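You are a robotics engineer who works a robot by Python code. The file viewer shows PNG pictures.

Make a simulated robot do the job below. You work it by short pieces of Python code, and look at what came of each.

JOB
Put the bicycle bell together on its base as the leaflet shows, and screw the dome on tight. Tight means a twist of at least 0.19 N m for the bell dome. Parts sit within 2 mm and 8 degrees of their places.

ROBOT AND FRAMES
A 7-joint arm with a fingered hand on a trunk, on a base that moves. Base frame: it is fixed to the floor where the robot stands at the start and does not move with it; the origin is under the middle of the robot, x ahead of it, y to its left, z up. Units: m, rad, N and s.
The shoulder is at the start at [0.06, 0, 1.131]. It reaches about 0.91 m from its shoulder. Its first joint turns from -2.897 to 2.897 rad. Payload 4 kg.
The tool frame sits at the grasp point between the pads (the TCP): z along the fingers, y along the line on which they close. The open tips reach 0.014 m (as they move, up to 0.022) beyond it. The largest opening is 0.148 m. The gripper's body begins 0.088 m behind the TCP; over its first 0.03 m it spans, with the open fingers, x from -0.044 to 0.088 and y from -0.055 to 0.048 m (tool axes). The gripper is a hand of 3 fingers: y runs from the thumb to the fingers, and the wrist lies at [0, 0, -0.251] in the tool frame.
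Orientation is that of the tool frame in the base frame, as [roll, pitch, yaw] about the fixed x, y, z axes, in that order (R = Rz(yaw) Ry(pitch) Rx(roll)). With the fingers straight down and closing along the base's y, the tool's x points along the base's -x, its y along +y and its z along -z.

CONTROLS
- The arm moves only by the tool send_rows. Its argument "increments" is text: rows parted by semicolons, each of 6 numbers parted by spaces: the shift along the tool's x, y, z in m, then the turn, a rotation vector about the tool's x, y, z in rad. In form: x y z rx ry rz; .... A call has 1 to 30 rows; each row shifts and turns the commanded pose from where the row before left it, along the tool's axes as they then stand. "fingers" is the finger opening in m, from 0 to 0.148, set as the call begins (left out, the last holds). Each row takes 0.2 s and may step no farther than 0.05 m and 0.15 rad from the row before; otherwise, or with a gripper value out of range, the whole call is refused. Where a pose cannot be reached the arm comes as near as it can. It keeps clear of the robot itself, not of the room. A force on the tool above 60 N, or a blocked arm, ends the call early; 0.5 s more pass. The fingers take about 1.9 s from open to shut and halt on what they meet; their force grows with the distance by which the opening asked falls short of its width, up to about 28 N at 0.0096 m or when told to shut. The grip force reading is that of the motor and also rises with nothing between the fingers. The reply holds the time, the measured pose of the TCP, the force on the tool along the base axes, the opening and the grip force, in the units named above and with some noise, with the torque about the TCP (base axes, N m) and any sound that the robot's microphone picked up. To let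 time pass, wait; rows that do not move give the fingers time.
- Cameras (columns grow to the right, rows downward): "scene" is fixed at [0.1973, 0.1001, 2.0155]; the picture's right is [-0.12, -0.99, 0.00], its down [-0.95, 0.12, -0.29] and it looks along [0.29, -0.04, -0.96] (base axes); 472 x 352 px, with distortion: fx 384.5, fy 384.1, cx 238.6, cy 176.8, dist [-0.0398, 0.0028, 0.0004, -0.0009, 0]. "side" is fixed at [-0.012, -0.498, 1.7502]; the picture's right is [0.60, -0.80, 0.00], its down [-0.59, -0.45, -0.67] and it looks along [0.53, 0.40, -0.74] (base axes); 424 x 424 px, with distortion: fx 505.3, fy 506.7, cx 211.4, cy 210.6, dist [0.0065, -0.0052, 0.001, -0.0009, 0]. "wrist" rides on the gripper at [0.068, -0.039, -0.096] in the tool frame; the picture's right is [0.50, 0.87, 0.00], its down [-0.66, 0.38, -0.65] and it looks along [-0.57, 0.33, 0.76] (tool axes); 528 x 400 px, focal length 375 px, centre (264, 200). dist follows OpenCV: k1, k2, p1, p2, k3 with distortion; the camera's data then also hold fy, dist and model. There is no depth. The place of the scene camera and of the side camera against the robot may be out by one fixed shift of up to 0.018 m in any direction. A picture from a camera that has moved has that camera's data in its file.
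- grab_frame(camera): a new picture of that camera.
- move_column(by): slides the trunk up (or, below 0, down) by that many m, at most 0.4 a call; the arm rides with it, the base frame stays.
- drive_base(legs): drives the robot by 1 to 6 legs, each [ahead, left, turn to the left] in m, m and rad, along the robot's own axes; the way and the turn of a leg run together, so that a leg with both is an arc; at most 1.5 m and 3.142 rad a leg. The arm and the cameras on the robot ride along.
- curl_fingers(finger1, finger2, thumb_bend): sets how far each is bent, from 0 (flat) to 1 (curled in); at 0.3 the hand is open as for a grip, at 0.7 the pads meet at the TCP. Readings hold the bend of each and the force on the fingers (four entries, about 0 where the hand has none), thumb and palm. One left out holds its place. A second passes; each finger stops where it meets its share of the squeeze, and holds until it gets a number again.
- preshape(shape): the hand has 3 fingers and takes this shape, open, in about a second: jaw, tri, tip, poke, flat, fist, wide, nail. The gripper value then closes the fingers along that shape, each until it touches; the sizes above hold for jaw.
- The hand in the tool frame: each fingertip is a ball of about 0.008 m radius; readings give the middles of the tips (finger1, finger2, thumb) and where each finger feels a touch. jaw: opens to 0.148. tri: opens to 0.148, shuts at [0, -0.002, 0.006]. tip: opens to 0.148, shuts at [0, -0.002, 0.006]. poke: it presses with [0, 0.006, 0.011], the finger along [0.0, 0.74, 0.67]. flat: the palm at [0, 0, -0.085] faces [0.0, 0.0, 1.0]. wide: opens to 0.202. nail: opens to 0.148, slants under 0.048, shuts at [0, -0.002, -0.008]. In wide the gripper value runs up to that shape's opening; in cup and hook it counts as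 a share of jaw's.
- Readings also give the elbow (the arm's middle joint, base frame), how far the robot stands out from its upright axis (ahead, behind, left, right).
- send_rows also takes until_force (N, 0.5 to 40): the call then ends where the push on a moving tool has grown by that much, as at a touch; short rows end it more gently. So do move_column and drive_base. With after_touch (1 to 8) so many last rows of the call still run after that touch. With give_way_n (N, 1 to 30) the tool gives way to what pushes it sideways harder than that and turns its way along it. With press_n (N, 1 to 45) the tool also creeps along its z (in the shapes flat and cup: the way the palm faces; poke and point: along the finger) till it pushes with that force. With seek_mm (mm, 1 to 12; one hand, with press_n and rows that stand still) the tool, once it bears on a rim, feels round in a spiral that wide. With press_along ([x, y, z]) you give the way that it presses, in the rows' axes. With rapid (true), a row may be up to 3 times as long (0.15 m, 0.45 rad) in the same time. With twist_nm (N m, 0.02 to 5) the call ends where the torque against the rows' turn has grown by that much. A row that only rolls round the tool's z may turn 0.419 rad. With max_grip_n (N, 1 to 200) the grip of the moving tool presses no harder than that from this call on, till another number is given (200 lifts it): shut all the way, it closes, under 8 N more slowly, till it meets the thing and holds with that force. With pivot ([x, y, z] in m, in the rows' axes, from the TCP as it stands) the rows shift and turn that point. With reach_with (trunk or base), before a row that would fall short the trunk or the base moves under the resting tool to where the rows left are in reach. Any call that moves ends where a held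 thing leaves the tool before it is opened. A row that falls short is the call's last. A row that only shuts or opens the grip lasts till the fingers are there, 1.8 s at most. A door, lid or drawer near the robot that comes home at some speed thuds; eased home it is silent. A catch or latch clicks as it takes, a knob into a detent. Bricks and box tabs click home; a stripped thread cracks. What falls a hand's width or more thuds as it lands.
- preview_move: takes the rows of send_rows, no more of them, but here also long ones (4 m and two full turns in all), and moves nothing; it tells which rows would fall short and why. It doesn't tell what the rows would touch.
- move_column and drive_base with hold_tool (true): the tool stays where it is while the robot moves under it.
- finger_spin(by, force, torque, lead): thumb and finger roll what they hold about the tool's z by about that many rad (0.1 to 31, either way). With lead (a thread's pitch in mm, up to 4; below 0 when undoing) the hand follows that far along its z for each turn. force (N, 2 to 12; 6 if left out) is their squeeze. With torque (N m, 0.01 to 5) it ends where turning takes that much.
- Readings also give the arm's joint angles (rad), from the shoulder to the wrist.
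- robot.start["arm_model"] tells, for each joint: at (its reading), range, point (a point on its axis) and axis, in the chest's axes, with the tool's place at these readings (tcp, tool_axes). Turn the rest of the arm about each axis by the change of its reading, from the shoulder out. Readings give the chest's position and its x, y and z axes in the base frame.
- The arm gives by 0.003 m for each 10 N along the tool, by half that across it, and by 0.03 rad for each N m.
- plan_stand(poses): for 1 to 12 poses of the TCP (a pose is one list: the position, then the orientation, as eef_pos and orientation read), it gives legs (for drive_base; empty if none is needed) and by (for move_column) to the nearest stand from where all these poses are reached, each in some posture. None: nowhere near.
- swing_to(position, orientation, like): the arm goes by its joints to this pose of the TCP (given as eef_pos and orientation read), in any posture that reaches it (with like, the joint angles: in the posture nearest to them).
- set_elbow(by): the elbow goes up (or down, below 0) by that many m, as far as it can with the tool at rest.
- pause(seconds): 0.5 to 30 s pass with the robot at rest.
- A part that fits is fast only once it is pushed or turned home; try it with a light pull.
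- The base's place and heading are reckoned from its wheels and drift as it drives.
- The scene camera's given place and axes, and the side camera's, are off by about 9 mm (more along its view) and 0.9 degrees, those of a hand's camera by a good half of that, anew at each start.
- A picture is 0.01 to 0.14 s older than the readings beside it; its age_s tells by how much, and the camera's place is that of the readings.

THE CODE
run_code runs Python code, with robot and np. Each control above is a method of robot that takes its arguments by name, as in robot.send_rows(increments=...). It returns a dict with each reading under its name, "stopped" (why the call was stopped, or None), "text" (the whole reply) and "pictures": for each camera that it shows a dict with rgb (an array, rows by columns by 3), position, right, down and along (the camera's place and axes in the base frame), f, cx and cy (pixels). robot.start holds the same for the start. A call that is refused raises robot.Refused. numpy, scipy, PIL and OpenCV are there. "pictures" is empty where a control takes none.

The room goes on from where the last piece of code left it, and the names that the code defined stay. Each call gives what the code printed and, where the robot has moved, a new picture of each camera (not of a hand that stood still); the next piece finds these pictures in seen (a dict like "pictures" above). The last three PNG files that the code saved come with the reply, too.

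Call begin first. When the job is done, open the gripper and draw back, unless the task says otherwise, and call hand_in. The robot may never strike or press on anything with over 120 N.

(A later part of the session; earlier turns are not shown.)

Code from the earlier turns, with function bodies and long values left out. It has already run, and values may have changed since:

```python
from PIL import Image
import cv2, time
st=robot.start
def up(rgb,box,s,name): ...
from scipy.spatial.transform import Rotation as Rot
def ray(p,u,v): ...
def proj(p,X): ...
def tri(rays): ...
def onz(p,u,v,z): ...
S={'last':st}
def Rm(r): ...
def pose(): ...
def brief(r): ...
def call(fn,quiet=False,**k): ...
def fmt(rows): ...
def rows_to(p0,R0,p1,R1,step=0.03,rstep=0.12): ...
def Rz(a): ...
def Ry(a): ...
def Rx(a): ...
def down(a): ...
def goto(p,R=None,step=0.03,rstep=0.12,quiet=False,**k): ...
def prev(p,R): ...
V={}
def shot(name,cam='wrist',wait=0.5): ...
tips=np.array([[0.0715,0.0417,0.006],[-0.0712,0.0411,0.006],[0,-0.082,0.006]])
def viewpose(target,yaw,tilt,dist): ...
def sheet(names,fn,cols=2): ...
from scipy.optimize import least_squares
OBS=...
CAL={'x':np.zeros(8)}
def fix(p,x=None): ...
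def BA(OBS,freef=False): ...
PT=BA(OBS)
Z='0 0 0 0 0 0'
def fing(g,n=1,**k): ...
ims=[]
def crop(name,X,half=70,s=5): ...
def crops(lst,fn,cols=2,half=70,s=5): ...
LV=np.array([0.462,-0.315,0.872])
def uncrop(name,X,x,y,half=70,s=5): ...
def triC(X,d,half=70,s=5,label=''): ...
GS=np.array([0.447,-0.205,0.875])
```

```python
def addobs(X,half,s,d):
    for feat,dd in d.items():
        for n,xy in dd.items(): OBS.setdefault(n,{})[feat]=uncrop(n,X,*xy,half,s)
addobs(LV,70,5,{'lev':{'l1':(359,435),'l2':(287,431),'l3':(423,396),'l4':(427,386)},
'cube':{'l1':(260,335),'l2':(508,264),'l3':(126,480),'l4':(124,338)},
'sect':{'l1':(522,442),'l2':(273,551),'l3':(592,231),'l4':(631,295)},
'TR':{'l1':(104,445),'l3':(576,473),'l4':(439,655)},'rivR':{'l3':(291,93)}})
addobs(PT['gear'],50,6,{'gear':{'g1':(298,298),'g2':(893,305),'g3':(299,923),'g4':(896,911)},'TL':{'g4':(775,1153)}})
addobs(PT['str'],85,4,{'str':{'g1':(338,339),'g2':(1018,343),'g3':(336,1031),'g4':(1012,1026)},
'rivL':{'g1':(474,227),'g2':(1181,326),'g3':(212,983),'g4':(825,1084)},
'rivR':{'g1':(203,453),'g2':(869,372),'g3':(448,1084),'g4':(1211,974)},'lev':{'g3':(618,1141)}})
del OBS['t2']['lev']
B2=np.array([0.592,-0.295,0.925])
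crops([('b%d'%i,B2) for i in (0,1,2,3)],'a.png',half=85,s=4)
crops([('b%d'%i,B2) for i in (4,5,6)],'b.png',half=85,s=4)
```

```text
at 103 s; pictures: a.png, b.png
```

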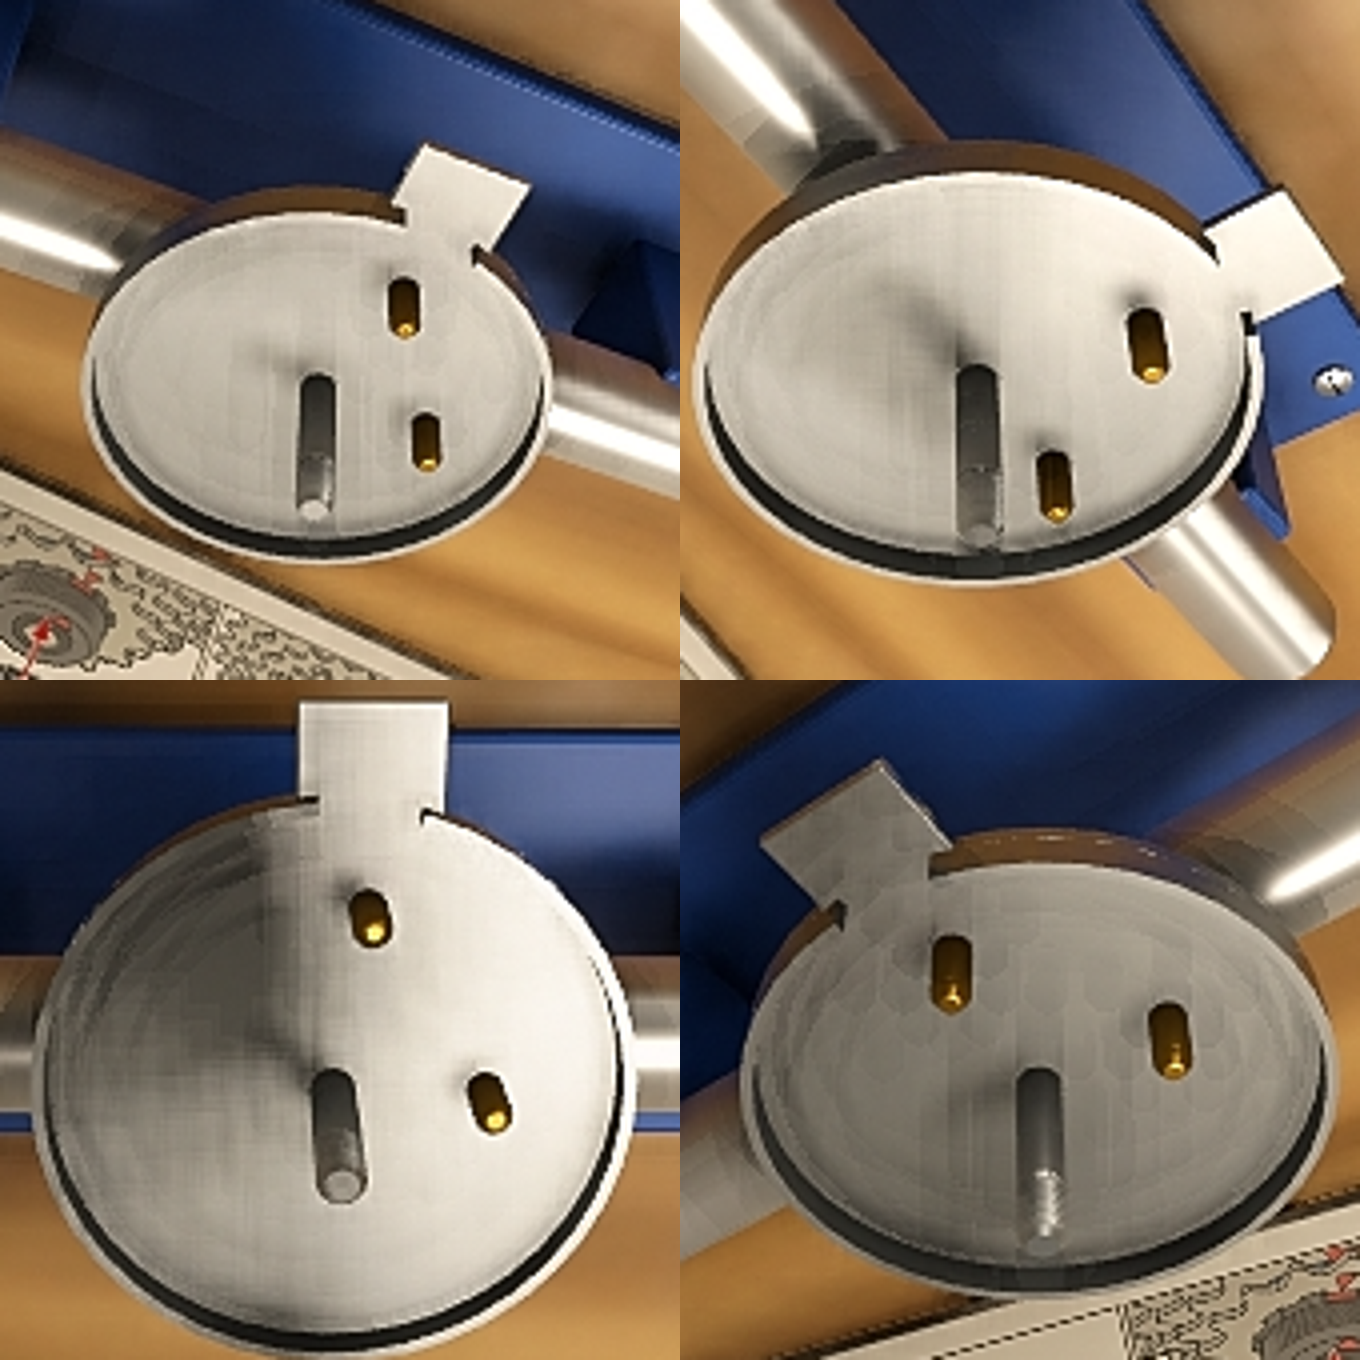

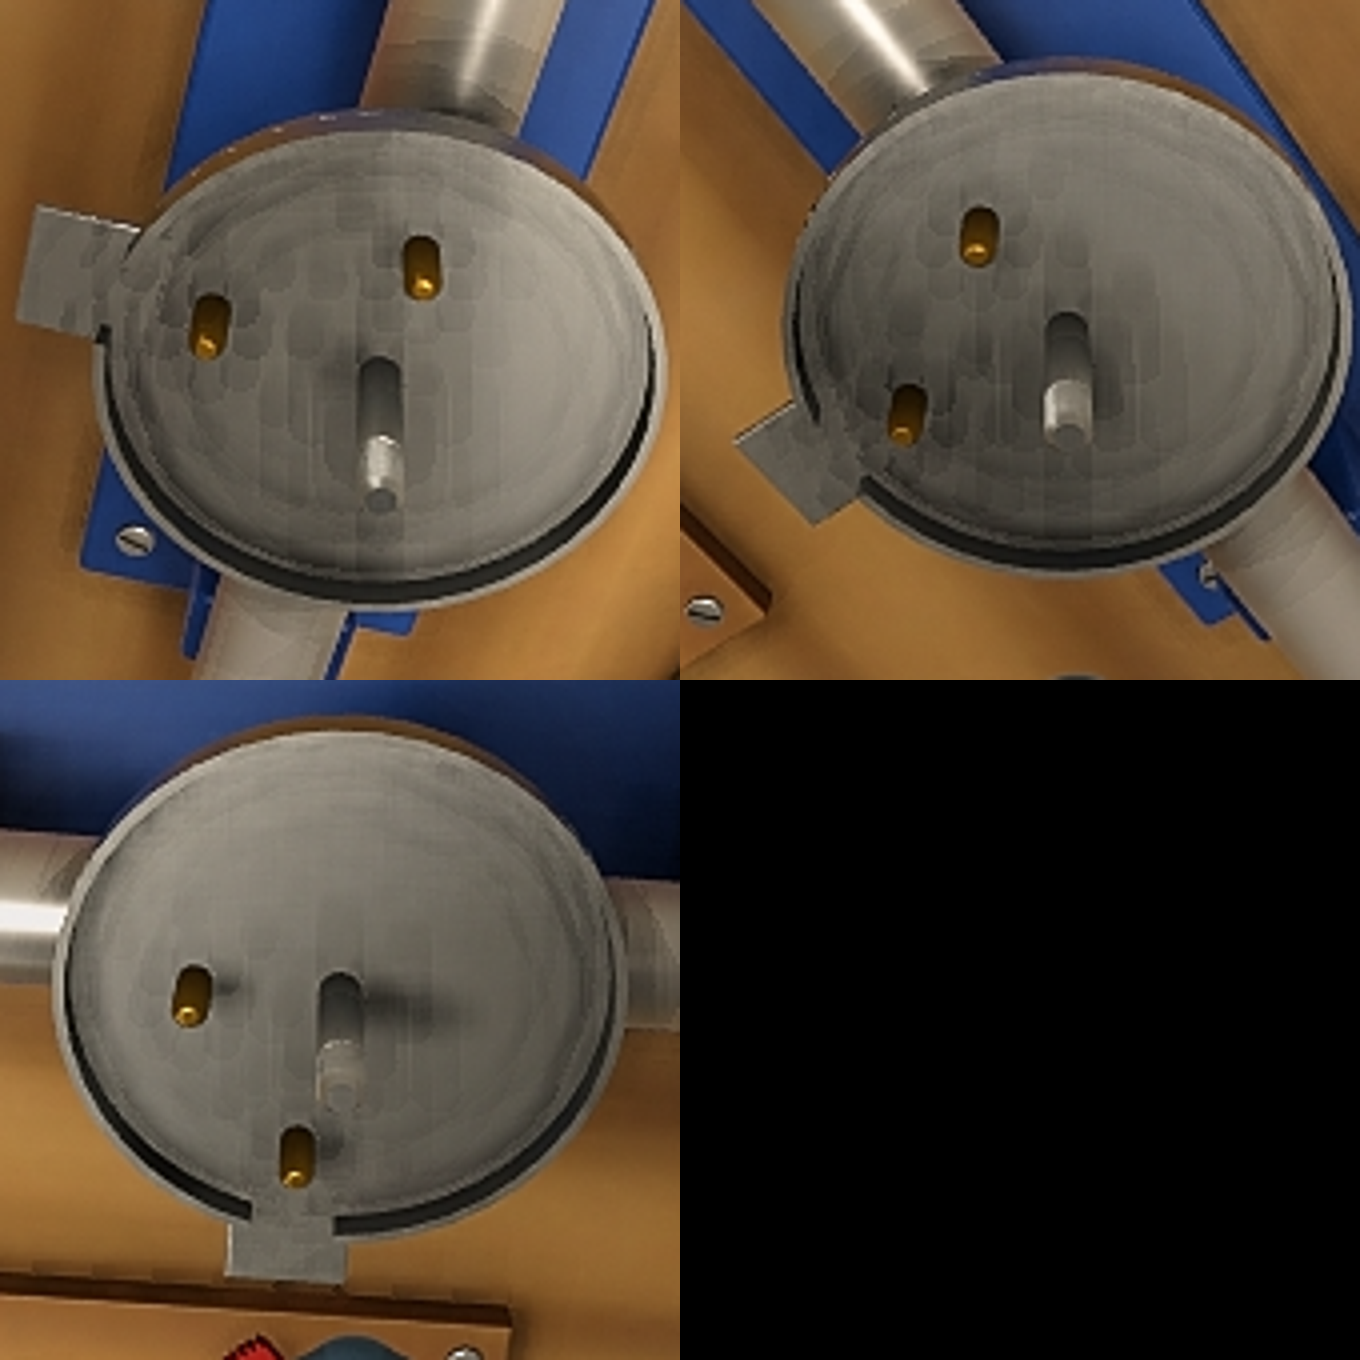

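```python
bn=['b%d'%i for i in range(7)]
addobs(B2,85,4,{
'postT':dict(zip(bn,[(313,510),(980,533),(343,1186),(1042,1240),(381,499),(1068,435),(340,1096)])),
'postB':dict(zip(bn,[(318,386),(978,379),(333,1088),(1039,1083),(380,373),(1067,330),(340,990)])),
'pinLT':dict(zip(bn,[(405,331),(1152,376),(375,934),(953,1003),(206,351),(903,437),(295,1179)])),
'pinLB':dict(zip(bn,[(404,290),(1144,321),(368,906),(951,949),(213,309),(909,399),(297,1140)])),
'pinGT':dict(zip(bn,[(427,464),(1057,515),(496,1120),(1175,1070),(424,289),(977,255),(188,1016)])),
'pinGB':dict(zip(bn,[(425,423),(1052,462),(486,1089),(1167,1016),(422,251),(981,222),(195,981)])),
'tabR':dict(zip(bn,[(426,146),(1283,192),(301,703),(761,842),(17,319),(814,526),(345,1284)])),
'tabL':dict(zip(bn,[(531,186),(1344,282),(447,703),(880,763),(37,207),(734,442),(226,1275)])),
'FL':{'b1':(1333,381)},'FR':{'b4':(134,542)},'TR':{'b5':(704,610)}})
def pert(q,d):
    q=dict(q); R=Rot.from_rotvec(d[3:]).as_matrix()
    q['position']=q['tp']+d[:3]+R@(q['position']-q['tp'])
    for k in('right','down','along'): q[k]=R@q[k]
    return q
def BA2(OBS,sp=0.0008,sr=0.002,su=0.35,sf=0.01):
    names=sorted({k for o in OBS.values() for k in o}); vs=list(OBS)
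    X0=[tri([ray(fix(V[v]),*o[n]) for v,o in OBS.items() if n in o])[0] for n in names]
    idx={v:[names.index(n) for n in OBS[v]] for v in vs}; uv={v:np.array(list(OBS[v].values())) for v in vs}
    nv=len(vs)
    def res(z):
        x=z[:8];D=z[8:8+6*nv].reshape(-1,6);X=z[8+6*nv:].reshape(-1,3);out=[]
        for v,d in zip(vs,D):
            out.append(((proj(pert(fix(V[v],x),d),X[idx[v]])-uv[v])/su).ravel())
        out+= [(D[:,:3]/sp).ravel(),(D[:,3:]/sr).ravel(),[x[6]/sf,x[7]*1e3],x[:3]/0.005,x[3:6]/0.01]
        return np.concatenate(out)
    s=least_squares(res,np.r_[CAL['x'],np.zeros(6*nv),np.ravel(X0)],loss='soft_l1',x_scale=0.001)
    CAL['x']=s.x[:8]; PT=dict(zip(names,s.x[8+6*nv:].reshape(-1,3)))
    no=sum(len(o) for o in OBS.values()); rr=res(s.x)[:2*no]*su
    print('rms',np.sqrt((rr**2).mean()),'max',abs(rr).max(),'x',s.x[:8]*1000)
    print('sd',np.sqrt(np.diag(np.linalg.inv(s.jac.T@s.jac)))[:8]*1000)
    DD=dict(zip(vs,s.x[8:8+6*nv].reshape(-1,6)))
    for v in vs: print(v,np.round(DD[v]*1000,1))
    return PT,DD
PT,DD=BA2(OBS)
for k,v in PT.items(): print(k,v)
```

```text
rms 0.24849502267346524 max 1.4004104686061396 x [-4.1839 -1.4733  1.404  -7.0481  5.9575 -3.8218  1.4957  0.    ]
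sd [0.8124 0.5929 1.2054 1.5523 1.6603 2.1412 4.5422 1.    ]
b0 [-0.4 -0.2  0.7 -0.7 -0.1  1.3]
b1 [ 0.7  0.7 -0.3  0.5 -1.6  1.3]
b2 [-0.9 -0.1  0.2  0.3 -0.5 -1.7]
b3 [ 0.9  0.1 -0.7 -0.6  1.2  0.5]
b4 [ 0.4  0.3  0.5 -0.3 -0.1  0.9]
b5 [-0.6 -0.1  0.2  0.5  1.4 -1.6]
b6 [ 0.3 -1.1  0.4 -0.9 -0.5  0.4]
t1 [-0.3  0.2 -1.6 -0.6 -0.4 -1.7]
t2 [-1.4 -0.4 -0.5 -0.3  0.7  0.8]
t3 [-0.3 -0.   0.2  0.8  0.5  0.6]
t4 [ 0.6 -0.3  1.   0.7  0.3  0.1]
l1 [ 0.4  0.1 -0.4  0.1 -0.6 -0.2]
l2 [-0.2  0.1 -0.7  0.   0.2  1. ]
l3 [ 0.4  1.  -0.1  0.6  0.8  0.5]
l4 [-0.4 -0.   0.1 -0.3 -0.1 -0.3]
g1 [ 0.  -0.1 -0.2  0.2 -0.  -0.5]
g2 [ 0.  -0.   0.8  0.6 -0.2 -0.4]
g3 [ 0.2  0.3 -0.4 -0.2 -0.2 -0.4]
g4 [ 0.2 -0.4  0.2 -0.9 -0.2 -1.3]
BL [ 0.6152 -0.2054  0.87  ]
BR [ 0.6316 -0.3794  0.8713]
FL [ 0.5658 -0.21    0.8697]
FR [ 0.582  -0.3849  0.8704]
TL [ 0.4081 -0.1464  0.8697]
TR [ 0.4889 -0.3418  0.8696]
cube [ 0.4402 -0.3228  0.883 ]
gear [ 0.445  -0.164   0.8784]
lev [ 0.4698 -0.3136  0.8779]
pinGB [ 0.597  -0.2756  0.9311]
pinGT [ 0.5969 -0.2756  0.9412]
pinLB [ 0.5744 -0.2934  0.931 ]
pinLT [ 0.5746 -0.2933  0.9413]
postB [ 0.5988 -0.2951  0.9309]
postT [ 0.5988 -0.2951  0.9586]
rivL [ 0.4394 -0.2162  0.8857]
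rivR [ 0.4568 -0.2623  0.8856]
sect [ 0.4843 -0.2956  0.8717]
str [ 0.4479 -0.2394  0.8846]
tabL [ 0.5491 -0.287   0.9308]
tabR [ 0.5507 -0.3042  0.931 ]
at 103 s; pictures: none, as the robot has not moved
```

```python
from PIL import ImageDraw
def Q(n): return pert(fix(V[n]),DD.get(n,np.zeros(6)))
def ortho(q,c,z,half=0.03,ppm=10,ang=0,grid=5):
    N=int(2*half*1000*ppm); a=(np.arange(N)+0.5-N/2)/ppm/1000
    xx,yy=np.meshgrid(a,-a); R=Rz(ang)
    X=np.stack([xx.ravel(),yy.ravel(),0*xx.ravel()],1)@R.T+[c[0],c[1],z]
    uv=proj(q,X).reshape(N,N,2).astype(np.float32)
    im=Image.fromarray(cv2.remap(q['rgb'],uv[...,0],uv[...,1],cv2.INTER_CUBIC)); d=ImageDraw.Draw(im)
    if grid:
        m=int(half*1000//grid)
        for i in range(-m,m+1):
            for j in range(-m,m+1):
                x=N/2+i*grid*ppm;y=N/2+j*grid*ppm; k=5 if i==j==0 else 1
                d.line([x-k,y,x+k,y],fill=(0,255,255));d.line([x,y-k,x,y+k],fill=(0,255,255))
    return im
def tile(ims,fn,cols=2):
    W,H=ims[0].size; out=Image.new('RGB',(W*cols,H*((len(ims)+cols-1)//cols)))
    for i,im in enumerate(ims): out.paste(im,((i%cols)*W,(i//cols)*H))
    out.save(fn)
aL=np.degrees(np.arctan2(*(PT['lev']-PT['cube'])[1::-1])); print(aL)
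c=PT['lev']
tile([ortho(Q('l4'),c,0.8717,0.04,8,aL),ortho(Q('l4'),c,0.8779,0.01,32,aL,1),ortho(Q('l4'),PT['cube'],0.883,0.01,32,aL,1),ortho(Q('l2'),PT['cube'],0.883,0.01,32,aL,1)],'a.png')
tile([ortho(Q('b2'),PT['postB'],0.931,0.05,7,5.3),ortho(Q('b6'),PT['postB'],0.9355,0.05,7,5.3),ortho(Q('g1'),PT['gear'],0.8784,0.0175,20,0,1),ortho(Q('g1'),PT['str'],0.8846,0.035,10,20.7)],'b.png')
```

```text
17.292733861547163
at 103 s; pictures: a.png, b.png
```

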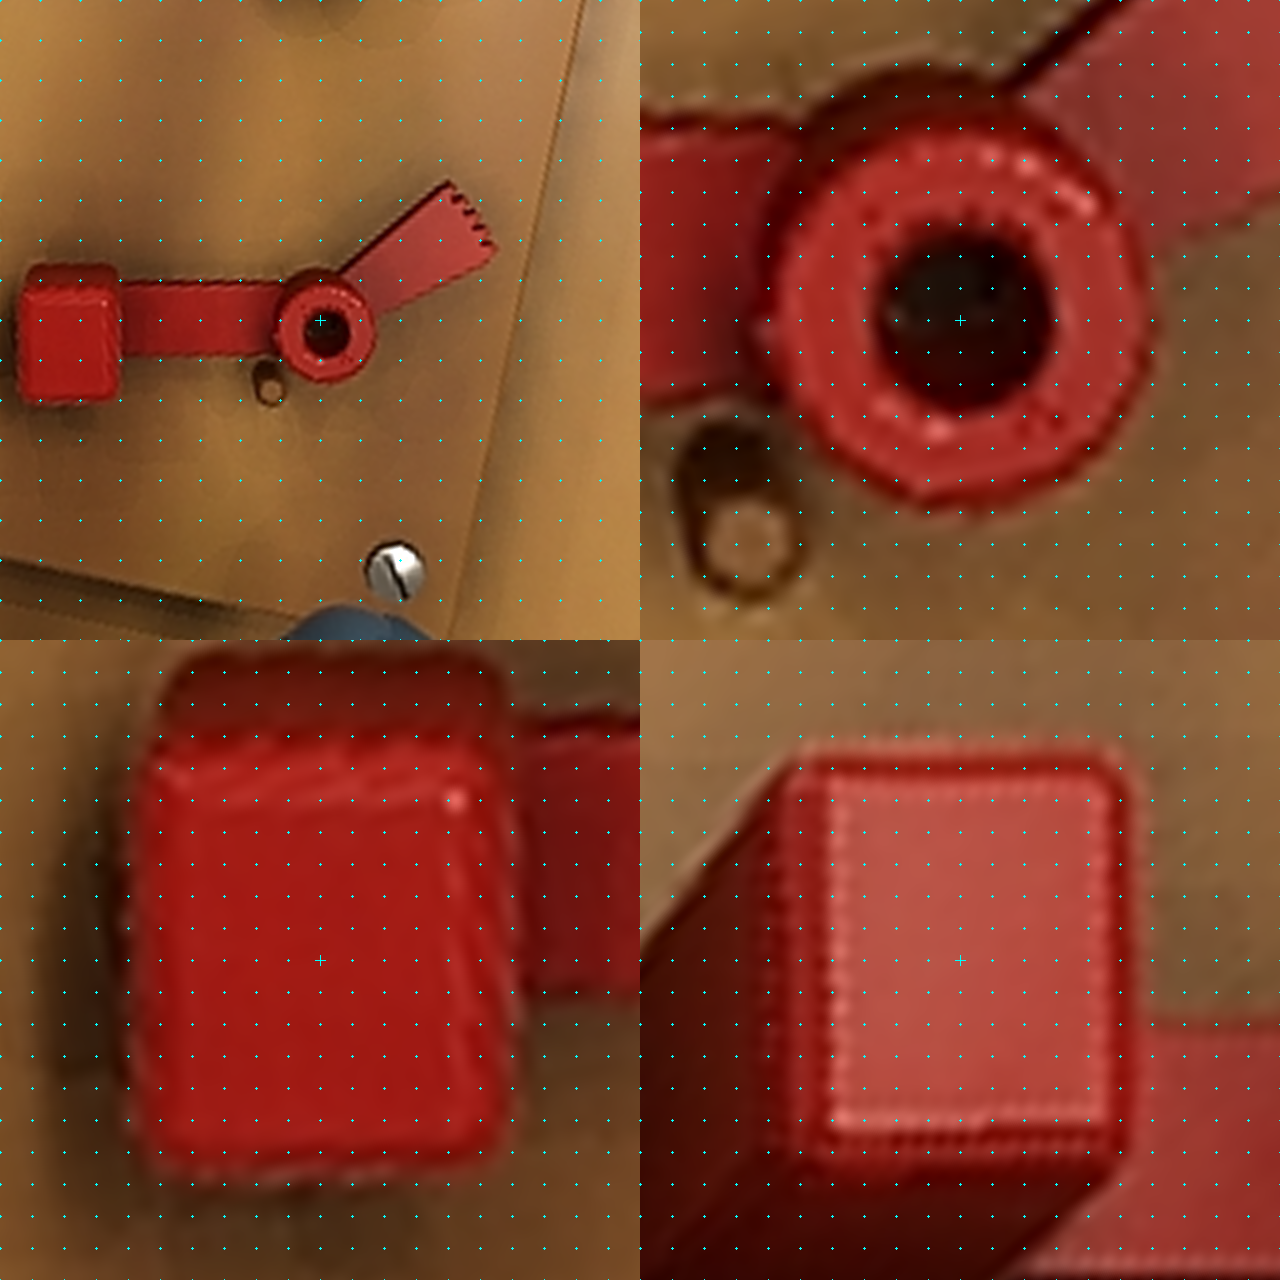

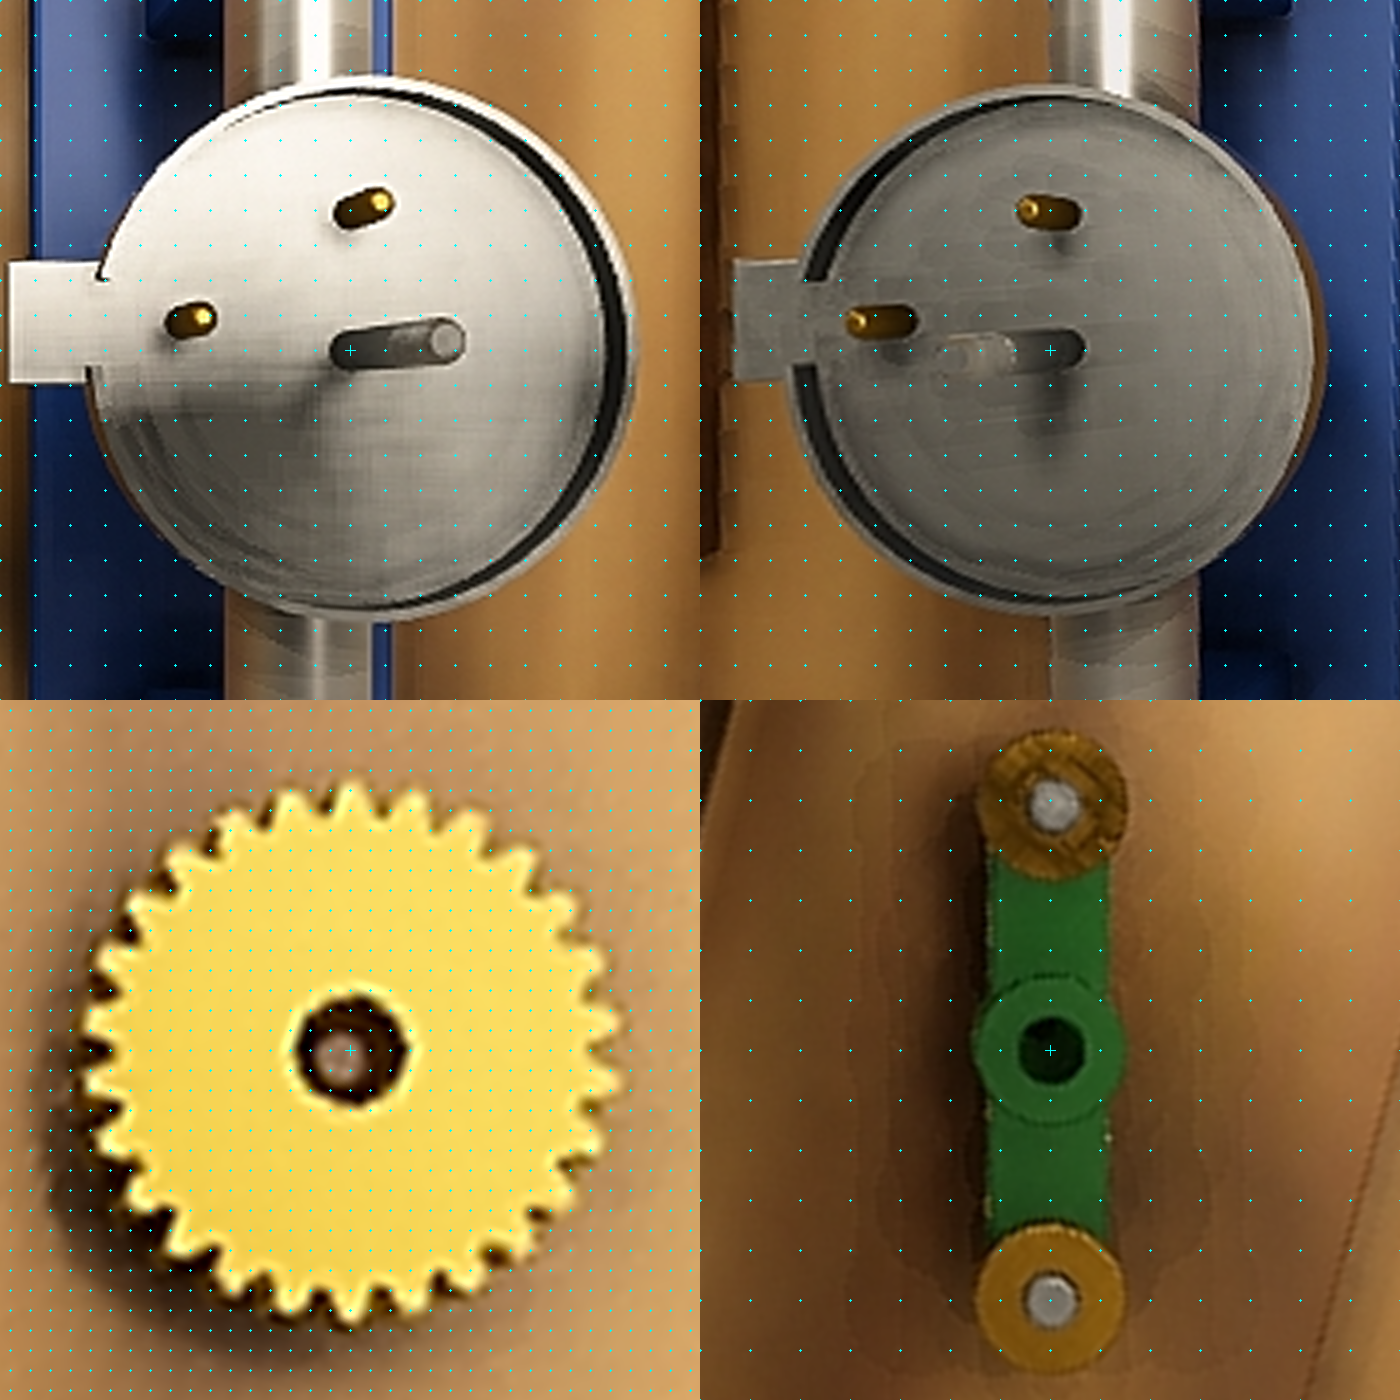

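```python
def fine(p,R,tol=0.0003,n=3,**k):
    for i in range(n):
        p0,R0=pose()
        if np.linalg.norm(p0-p)<tol and np.linalg.norm(Rot.from_matrix(R0.T@R).as_rotvec())<0.004: break
        r=goto(p,R,quiet=True,**k)
        if r['stopped']: print('STOP',r['stopped']); break
        call('pause',quiet=True,seconds=0.5)
    brief(S['last'])
def circ(c,r,n=48,R=np.eye(3)):
    t=np.linspace(0,2*np.pi,n); return np.array(c)+np.stack([r*np.cos(t),r*np.sin(t),0*t],1)@R.T
def ballring(q,c,r):
    a=c-q['position']; a/=np.linalg.norm(a); e1=np.cross(a,q['down']);e1/=np.linalg.norm(e1)
    return circ(c,r,R=np.stack([e1,np.cross(a,e1),a],1))
def overlay(q,lines,box=(0,0,528,400),s=2.5,col=(0,255,255)):
    im=Image.fromarray(q['rgb']).crop(box); im=im.resize((int(im.width*s),int(im.height*s)),Image.BICUBIC); d=ImageDraw.Draw(im)
    for L in lines:
        c=col
        if isinstance(L,tuple): L,c=L
        uv=(proj(q,L)+0.5-box[:2])*s
        d.line([tuple(x) for x in uv],fill=c,width=1)
    return im
def ideal_tips(g):
    r=g/2+0.008; return np.array([[r*.866,r*.5,.006],[-r*.866,r*.5,.006],[0,-r,.006]])
ims=[]
for n,g in [('tip0.04',0.04),('tip0.012',0.012)]:
    q=fix(V[n]); ims.append(overlay(q,[ballring(q,q['tp']+q['tR']@t,0.008) for t in ideal_tips(g)],(120,70,420,300),3))
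tile(ims,'a.png',1)
uL=np.array([np.cos(np.radians(aL)),np.sin(np.radians(aL)),0])
gL=PT['cube']+0.002*uL; gL[2]=0.8835
RL=down(aL-210)
goto(pose()[0]+[0,0,0.02],quiet=True,fingers=0.036)
goto(gL+[0,0,0.06],RL); fine(gL+[0,0,0.03],RL)
print(S['last']['joint angles'],S['last']['elbow'])
shot('lg0')
```

```text
t 105.5 pos [ 0.4408 -0.3209  0.9441] ori [-3.136 -0.008 -0.222] F [-0.4, 1.1, 0.4] T [-0.02, -0.06, -0.01] gap 0.0362 grip 0.0 stop None
t 108.8 pos [ 0.441  -0.3227  0.9127] ori [ 3.135  0.001 -0.223] F [-0.4, 0.9, -0.3] T [-0.01, 0.02, -0.02] gap 0.0362 grip 0.0 stop None
[-0.035, 1.101, -1.18, 1.653, 1.093, 1.182, 0.365] [0.3666, -0.0266, 1.2696]
at 109 s; pictures: scene, wrist, side, a.png
```

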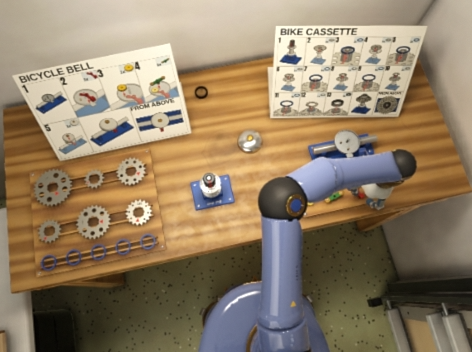

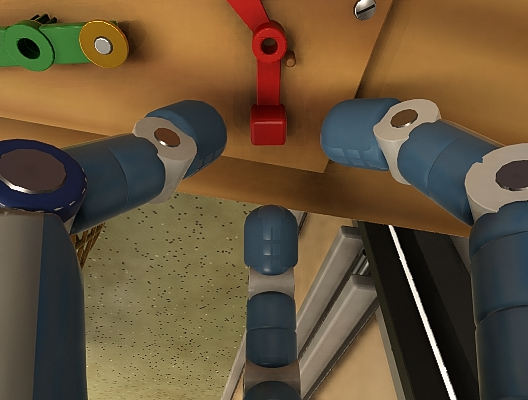

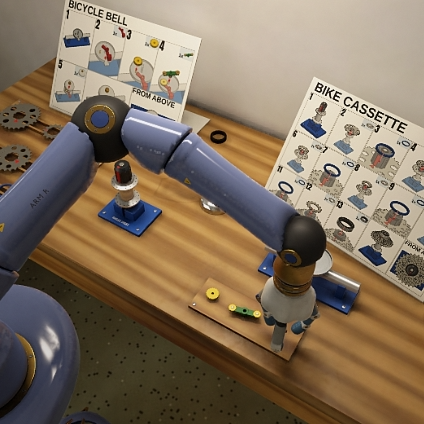

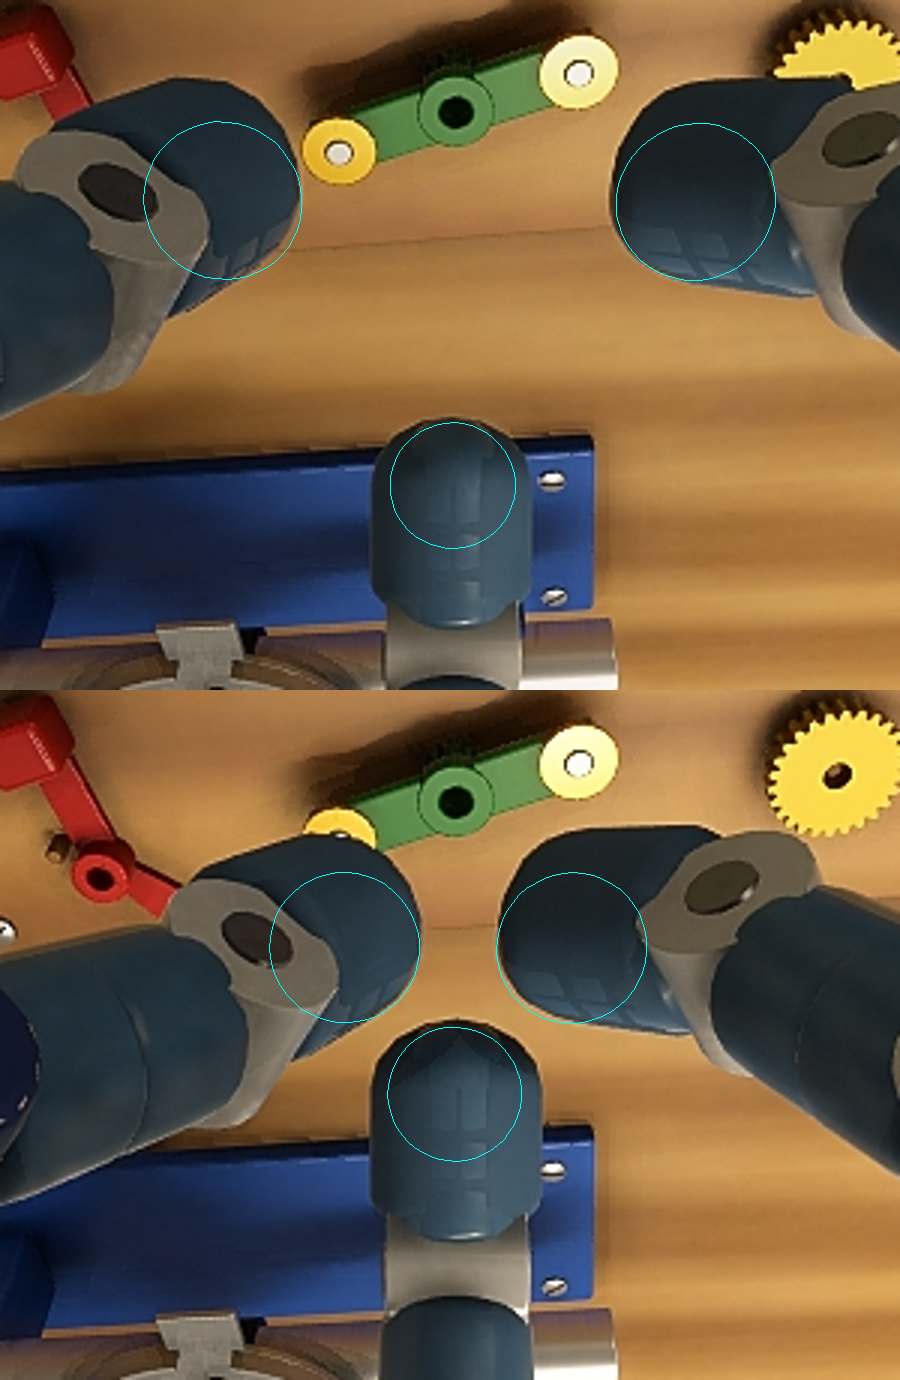

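```python
def step(d,rv=(0,0,0),n=1,wait=0.5,**k):
    p0,R0=pose(); row=list(R0.T@np.array(d)/n)+list(R0.T@np.array(rv)/n)
    r=call('send_rows',quiet=True,increments=fmt([row]*n),**k)
    if wait: call('pause',quiet=True,seconds=wait)
    return r
def hubpix(rgb,guess,rad=16):
    u,v=int(guess[0]),int(guess[1]); a=rgb[v-rad:v+rad,u-rad:u+rad].astype(float)
    return a
ref=shot('x0'); T0=cv2.cvtColor(ref['rgb'],cv2.COLOR_RGB2GRAY).astype(np.float32)
def track(rgb,box=(245,20,300,75)):
    g=cv2.cvtColor(rgb,cv2.COLOR_RGB2GRAY).astype(np.float32)
    t=T0[box[1]:box[3],box[0]:box[2]]; m=cv2.matchTemplate(g,t,cv2.TM_CCOEFF_NORMED); _,_,_,l=cv2.minMaxLoc(m)
    W=np.array([[1,0,l[0]],[0,1,l[1]]],np.float32); _,W=cv2.findTransformECC(t,g,W,cv2.MOTION_TRANSLATION,(3,50,1e-5),None,1)
    return W[:,2]-box[:2]
h0=proj(fix(ref),PT['lev'])[0]; pr=pose()[0]
for d in [(0,0,0),(.0005,0,0),(.0005,0,0),(.0005,0,0),(.0005,0,0),(-.0005,0,0),(-.0005,0,0),(-.0005,0,0),(-.0005,0,0),(0,.0005,0),(0,.0005,0),(0,.0005,0),(0,-.0005,0),(0,-.0005,0),(0,-.0005,0)]:
    step(d); p=shot('x',wait=0)
    print(np.array(d)*1000,np.round((p['tp']-pr)*1000,1),S['last']['orientation'],'pred px',np.round(proj(fix(p),PT['lev'])[0]-h0,2),'seen',np.round(track(p['rgb']),2))
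```

```text
[0 0 0] [0. 0. 0.] [3.135, 0.001, -0.223] pred px [0. 0.] seen [-0.01 -0.  ]
[0.5 0.  0. ] [ 0.4 -1.6  2.7] [3.135, 0.001, -0.223] pred px [-3.94 -2.48] seen [-2.72 -1.75]
[0.5 0.  0. ] [ 0.4 -1.5  2.7] [3.135, 0.001, -0.223] pred px [-4.03 -2.2 ] seen [-2.71 -1.66]
[0.5 0.  0. ] [ 1.6 -0.2  1.1] [3.137, 0.0, -0.224] pred px [-5.68  1.92] seen [-4.1   1.84]
[0.5 0.  0. ] [ 1.6 -0.2  1.1] [3.137, 0.0, -0.224] pred px [-5.72  1.93] seen [-4.16  1.9 ]
[-0.5  0.   0. ] [ 1.6 -0.2  1.1] [3.137, 0.0, -0.224] pred px [-5.72  1.92] seen [-4.15  1.85]
[-0.5  0.   0. ] [ 1.5 -1.9  2.2] [3.137, 0.0, -0.224] pred px [-5.47 -1.81] seen [-3.09 -0.76]
[-0.5  0.   0. ] [ 1.5 -1.9  2.2] [3.136, 0.001, -0.224] pred px [-5.43 -1.86] seen [-3.05 -0.83]
[-0.5  0.   0. ] [ 0.5 -1.2  1.6] [3.136, 0.001, -0.224] pred px [-1.29 -5.6 ] seen [-1.86 -3.03]
[0.  0.5 0. ] [ 0.5 -1.2  1.6] [3.136, 0.001, -0.224] pred px [-1.29 -5.66] seen [-1.9  -3.09]
[0.  0.5 0. ] [-0.6 -0.5  0.8] [3.137, 0.002, -0.223] pred px [ 2.42 -7.46] seen [ 1.85 -3.98]
[0.  0.5 0. ] [-0.6 -0.5  0.8] [3.137, 0.002, -0.223] pred px [ 2.42 -7.47] seen [ 1.84 -4.01]
[ 0.  -0.5  0. ] [-0.6 -0.5  0.8] [3.137, 0.002, -0.223] pred px [ 2.42 -7.47] seen [ 1.8  -4.08]
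[ 0.  -0.5  0. ] [0.4 0.5 0.8] [3.137, 0.002, -0.223] pred px [-5.77 -4.61] seen [-1.57 -3.32]
[ 0.  -0.5  0. ] [0.4 0.5 0.8] [3.137, 0.002, -0.223] pred px [-5.73 -4.61] seen [-1.57 -3.26]
at 123 s; pictures: scene, wrist, side
```

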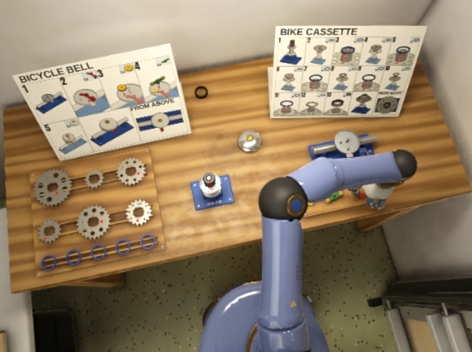

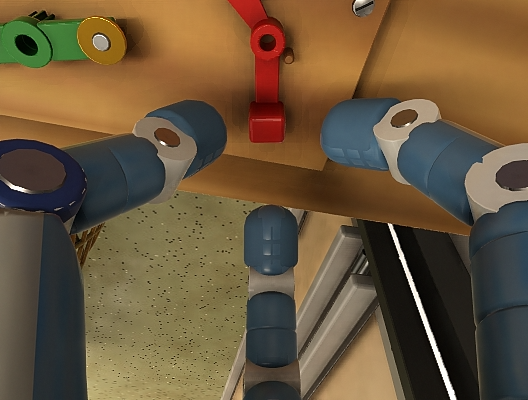

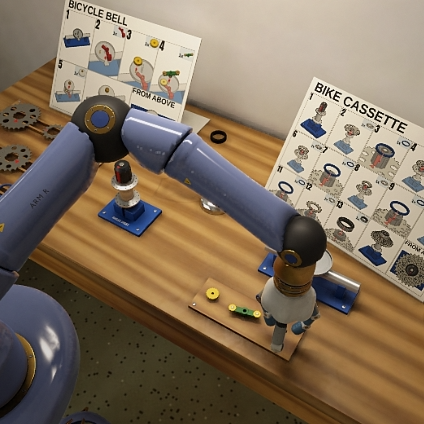

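```python
def rel(ds,wait=0.5,**k):
    p0,R0=pose(); rows=[list(R0.T@np.array(d))+[0,0,0] for d in ds]
    r=call('send_rows',quiet=True,increments=fmt(rows),**k)
    if wait: call('pause',quiet=True,seconds=wait)
    return r
def reapp(d,back=(0.008,0.008,0.012),n=4,**k):
    b=np.array(back); d=np.array(d,float)
    return rel([b/2+d/2]*2+[np.zeros(3)]+[-b/n]*n,**k)
cum=np.zeros(3)
for d in [(0,0,0),(0,0,0),(0,0,0),(.0005,0,0),(.0005,0,0),(.0005,0,0),(0,.0005,0),(0,.0005,0),(0,.0005,0),(-.0015,-.0015,0),(0,0,0)]:
    reapp(d); p=shot('x',wait=0); cum+=d
    print(cum*1000,np.round((p['tp']-pr)*1000,1),S['last']['orientation'],'pred px',np.round(proj(fix(p),PT['lev'])[0]-h0,2),'seen',np.round(track(p['rgb']),2),S['last']['joint angles'])
```

```text
[0. 0. 0.] [ 2.8 -0.2  1.1] [3.137, 0.002, -0.223] pred px [-6.41 -3.22] seen [-2.17 -1.88] [-0.03, 1.094, -1.173, 1.651, 1.084, 1.176, 0.368]
[0. 0. 0.] [-0.2 -0.1  0.8] [3.137, 0.002, -0.223] pred px [-5.55 -4.87] seen [-1.13 -3.38] [-0.031, 1.103, -1.176, 1.655, 1.094, 1.178, 0.361]
[0. 0. 0.] [ 0.8 -1.3  1.3] [3.137, 0.002, -0.223] pred px [-7.6  -3.98] seen [-3.42 -2.43] [-0.031, 1.103, -1.182, 1.649, 1.093, 1.185, 0.363]
[0.5 0.  0. ] [ 0.9 -1.7  0.8] [3.137, 0.002, -0.223] pred px [-3.69 -0.87] seen [-3.44  0.15] [-0.03, 1.1, -1.175, 1.648, 1.087, 1.18, 0.368]
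[1. 0. 0.] [ 1.  -0.6  1.3] [3.137, 0.002, -0.223] pred px [-4.43 -2.46] seen [-4.26 -1.66] [-0.031, 1.107, -1.183, 1.649, 1.096, 1.185, 0.363]
[1.5 0.  0. ] [ 1.5 -0.7  0.7] [3.137, 0.0, -0.224] pred px [-6.13 -1.53] seen [-4.83  2.18] [-0.03, 1.101, -1.176, 1.644, 1.089, 1.183, 0.37]
[1.5 0.5 0. ] [ 1.2 -0.3  0.5] [3.137, 0.0, -0.224] pred px [-4.99 -1.84] seen [-3.5   1.76] [-0.028, 1.096, -1.171, 1.646, 1.084, 1.178, 0.372]
[1.5 1.  0. ] [ 2.2 -0.2  2.1] [3.137, 0.0, -0.224] pred px [-2.81  1.98] seen [-2.28  3.35] [-0.031, 1.096, -1.176, 1.646, 1.084, 1.182, 0.374]
[1.5 1.5 0. ] [1.6 0.4 0.7] [3.137, 0.0, -0.224] pred px [0.71 2.08] seen [0.87 2.6 ] [-0.037, 1.101, -1.18, 1.651, 1.093, 1.183, 0.368]
[0. 0. 0.] [ 0.1 -2.5  1.5] [3.137, 0.0, -0.224] pred px [-7.77 -6.64] seen [-3.46 -3.66] [-0.028, 1.094, -1.175, 1.651, 1.084, 1.18, 0.367]
[0. 0. 0.] [-1.2 -1.3 -0.9] [3.137, 0.0, -0.224] pred px [-6.36 -6.62] seen [-3.34 -4.2 ] [-0.03, 1.105, -1.18, 1.653, 1.096, 1.182, 0.36]
at 148 s; pictures: scene, wrist, side
```

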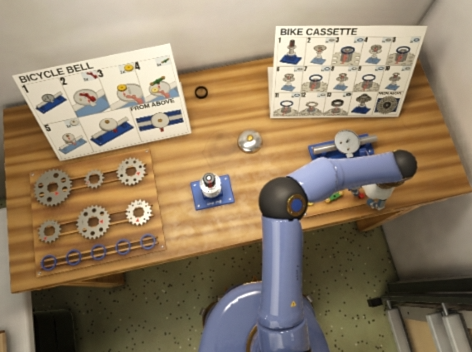

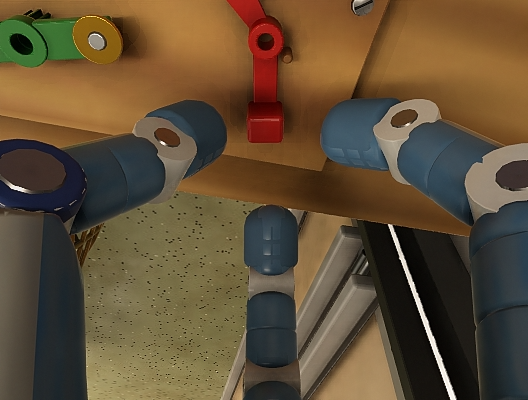

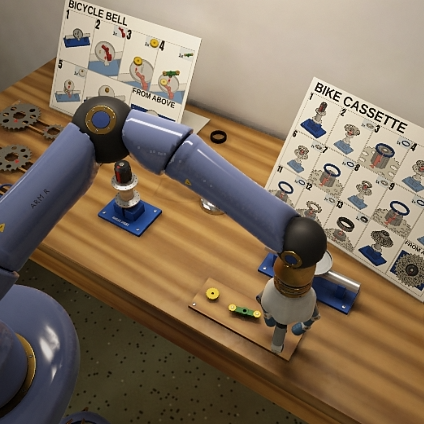

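```python
AM=st['arm_model']
def FK(r):
    q=np.array(r['joint angles'])-AM['at']; T=np.eye(4)
    for qi,pt,ax in zip(q,AM['point'],AM['axis']):
        R=Rot.from_rotvec(np.array(ax)/np.linalg.norm(ax)*qi).as_matrix(); M=np.eye(4);M[:3,:3]=R;M[:3,3]=np.array(pt)-R@pt; T=T@M
    return np.array(r['chest position'])+np.array(r['chest axes']).T@(T@np.r_[AM['tcp'],1])[:3]
feat={'lev':(245,20,295,70),'cube':(245,100,295,150),'rivR':(75,18,135,75),'TR':(348,2,385,26)}
q0=fix(V['x0']); u0={k:proj(q0,PT[k])[0] for k in feat}
def vis3(rgb):
    d={k:track(rgb,b) for k,b in feat.items() if k!='TR'}
    f=lambda x: np.concatenate([proj(q0,PT[k]-x)[0]-u0[k]-d[k] for k in d])
    s=least_squares(f,np.zeros(3),x_scale=.001); return s.x,np.abs(s.fun).max()
for i in range(8):
    r1=reapp((0,0,0)); pa=r1['pictures']['wrist']; p=shot('x',wait=0); r=S['last']
    v,e=vis3(p['rgb'])
    f=lambda x: np.round(x*1000,1)
    print('row',f(np.array(r1['eef_pos'])-pr),'rowcam',f(fix(pa)['tp']-pr),'read',f(p['tp']-pr),'cam',f(fix(p)['tp']-pr),'FK',f(FK(r)-pr),'vis',f(v),round(e,2))
```

```text
Traceback (most recent call last):
  File "code22", line 15, in <module>
    r1=reapp((0,0,0)); pa=r1['pictures']['wrist']; p=shot('x',wait=0); r=S['last']
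                          ~~~~~~~~~~~~~~^^^^^^^^^
KeyError: 'wrist'
at 150 s; pictures: scene, wrist, side
```

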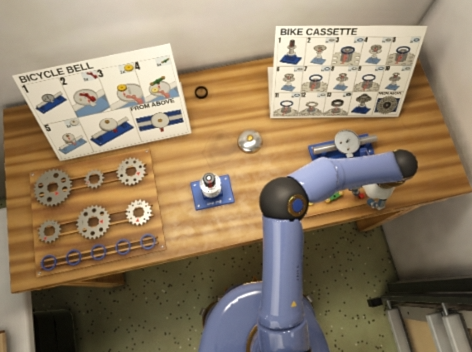

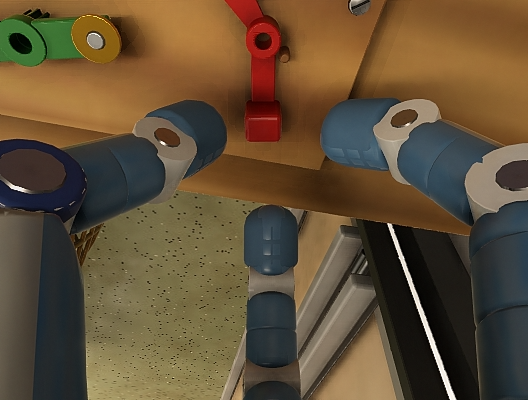

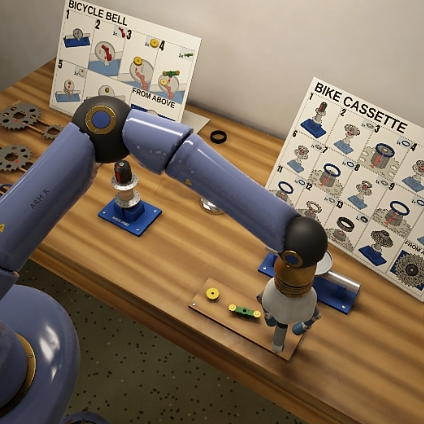

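```python
for i in range(8):
    r1=reapp((0,0,0)); p=shot('x',wait=0); r=S['last']
    v,e=vis3(p['rgb'])
    f=lambda x: np.round(x*1000,1)
    print('row',f(np.array(r1['eef_pos'])-pr),'read',f(p['tp']-pr),'cam',f(fix(p)['tp']-pr),'FK',f(FK(r)-pr),'vis',f(v),round(e,2))
```

```text
row [-0.8 -1.6  1.4] read [-0.8 -1.6  1.4] cam [-1.5 -3.1  4.1] FK [-2.2 -2.   1.7] vis [-1.2 -1.3  0.5] 0.07
row [ 0.5 -2.1  1.4] read [ 0.7 -2.   1.6] cam [-0.2 -2.4  1.7] FK [-0.7 -2.3  1.7] vis [-0.2 -1.4 -0. ] 0.09
row [ 1.2 -2.4 -0.5] read [ 1.4 -2.5 -0.3] cam [-0.2 -2.4  1.2] FK [-0.8 -2.4  0.7] vis [-0.2 -1.4 -0.6] 0.06
row [0.9 0.  1.2] read [ 1.  -0.1  1.4] cam [ 0.1 -2.4  2.8] FK [-1.4 -1.3  1.2] vis [-0.4 -0.6 -0.2] 0.1
row [ 0.4 -1.6  1.5] read [ 0.3 -1.4  1.2] cam [ 0.4 -3.1  2.5] FK [ 1.7 -2.1  0.8] vis [ 0.  -1.5  0.5] 0.06
row [-1.1 -1.2  2.2] read [-1.  -1.3  2.5] cam [-2.5 -1.3  3.3] FK [ 0.5 -2.9  2.3] vis [-1.3 -1.7  1.2] 0.06
row [ 0.1 -1.8  0.7] read [ 0.3 -1.8  0.7] cam [ 0.7 -2.   1. ] FK [ 1.2 -1.9  0.2] vis [-0.1 -1.1 -0.4] 0.08
row [-0.4 -2.   0.6] read [-0.2 -2.1  0.8] cam [ 0.2 -2.1  1. ] FK [ 0.7 -1.6 -0.3] vis [-0.5 -1.3 -0.3] 0.19
at 168 s; pictures: scene, wrist, side
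```

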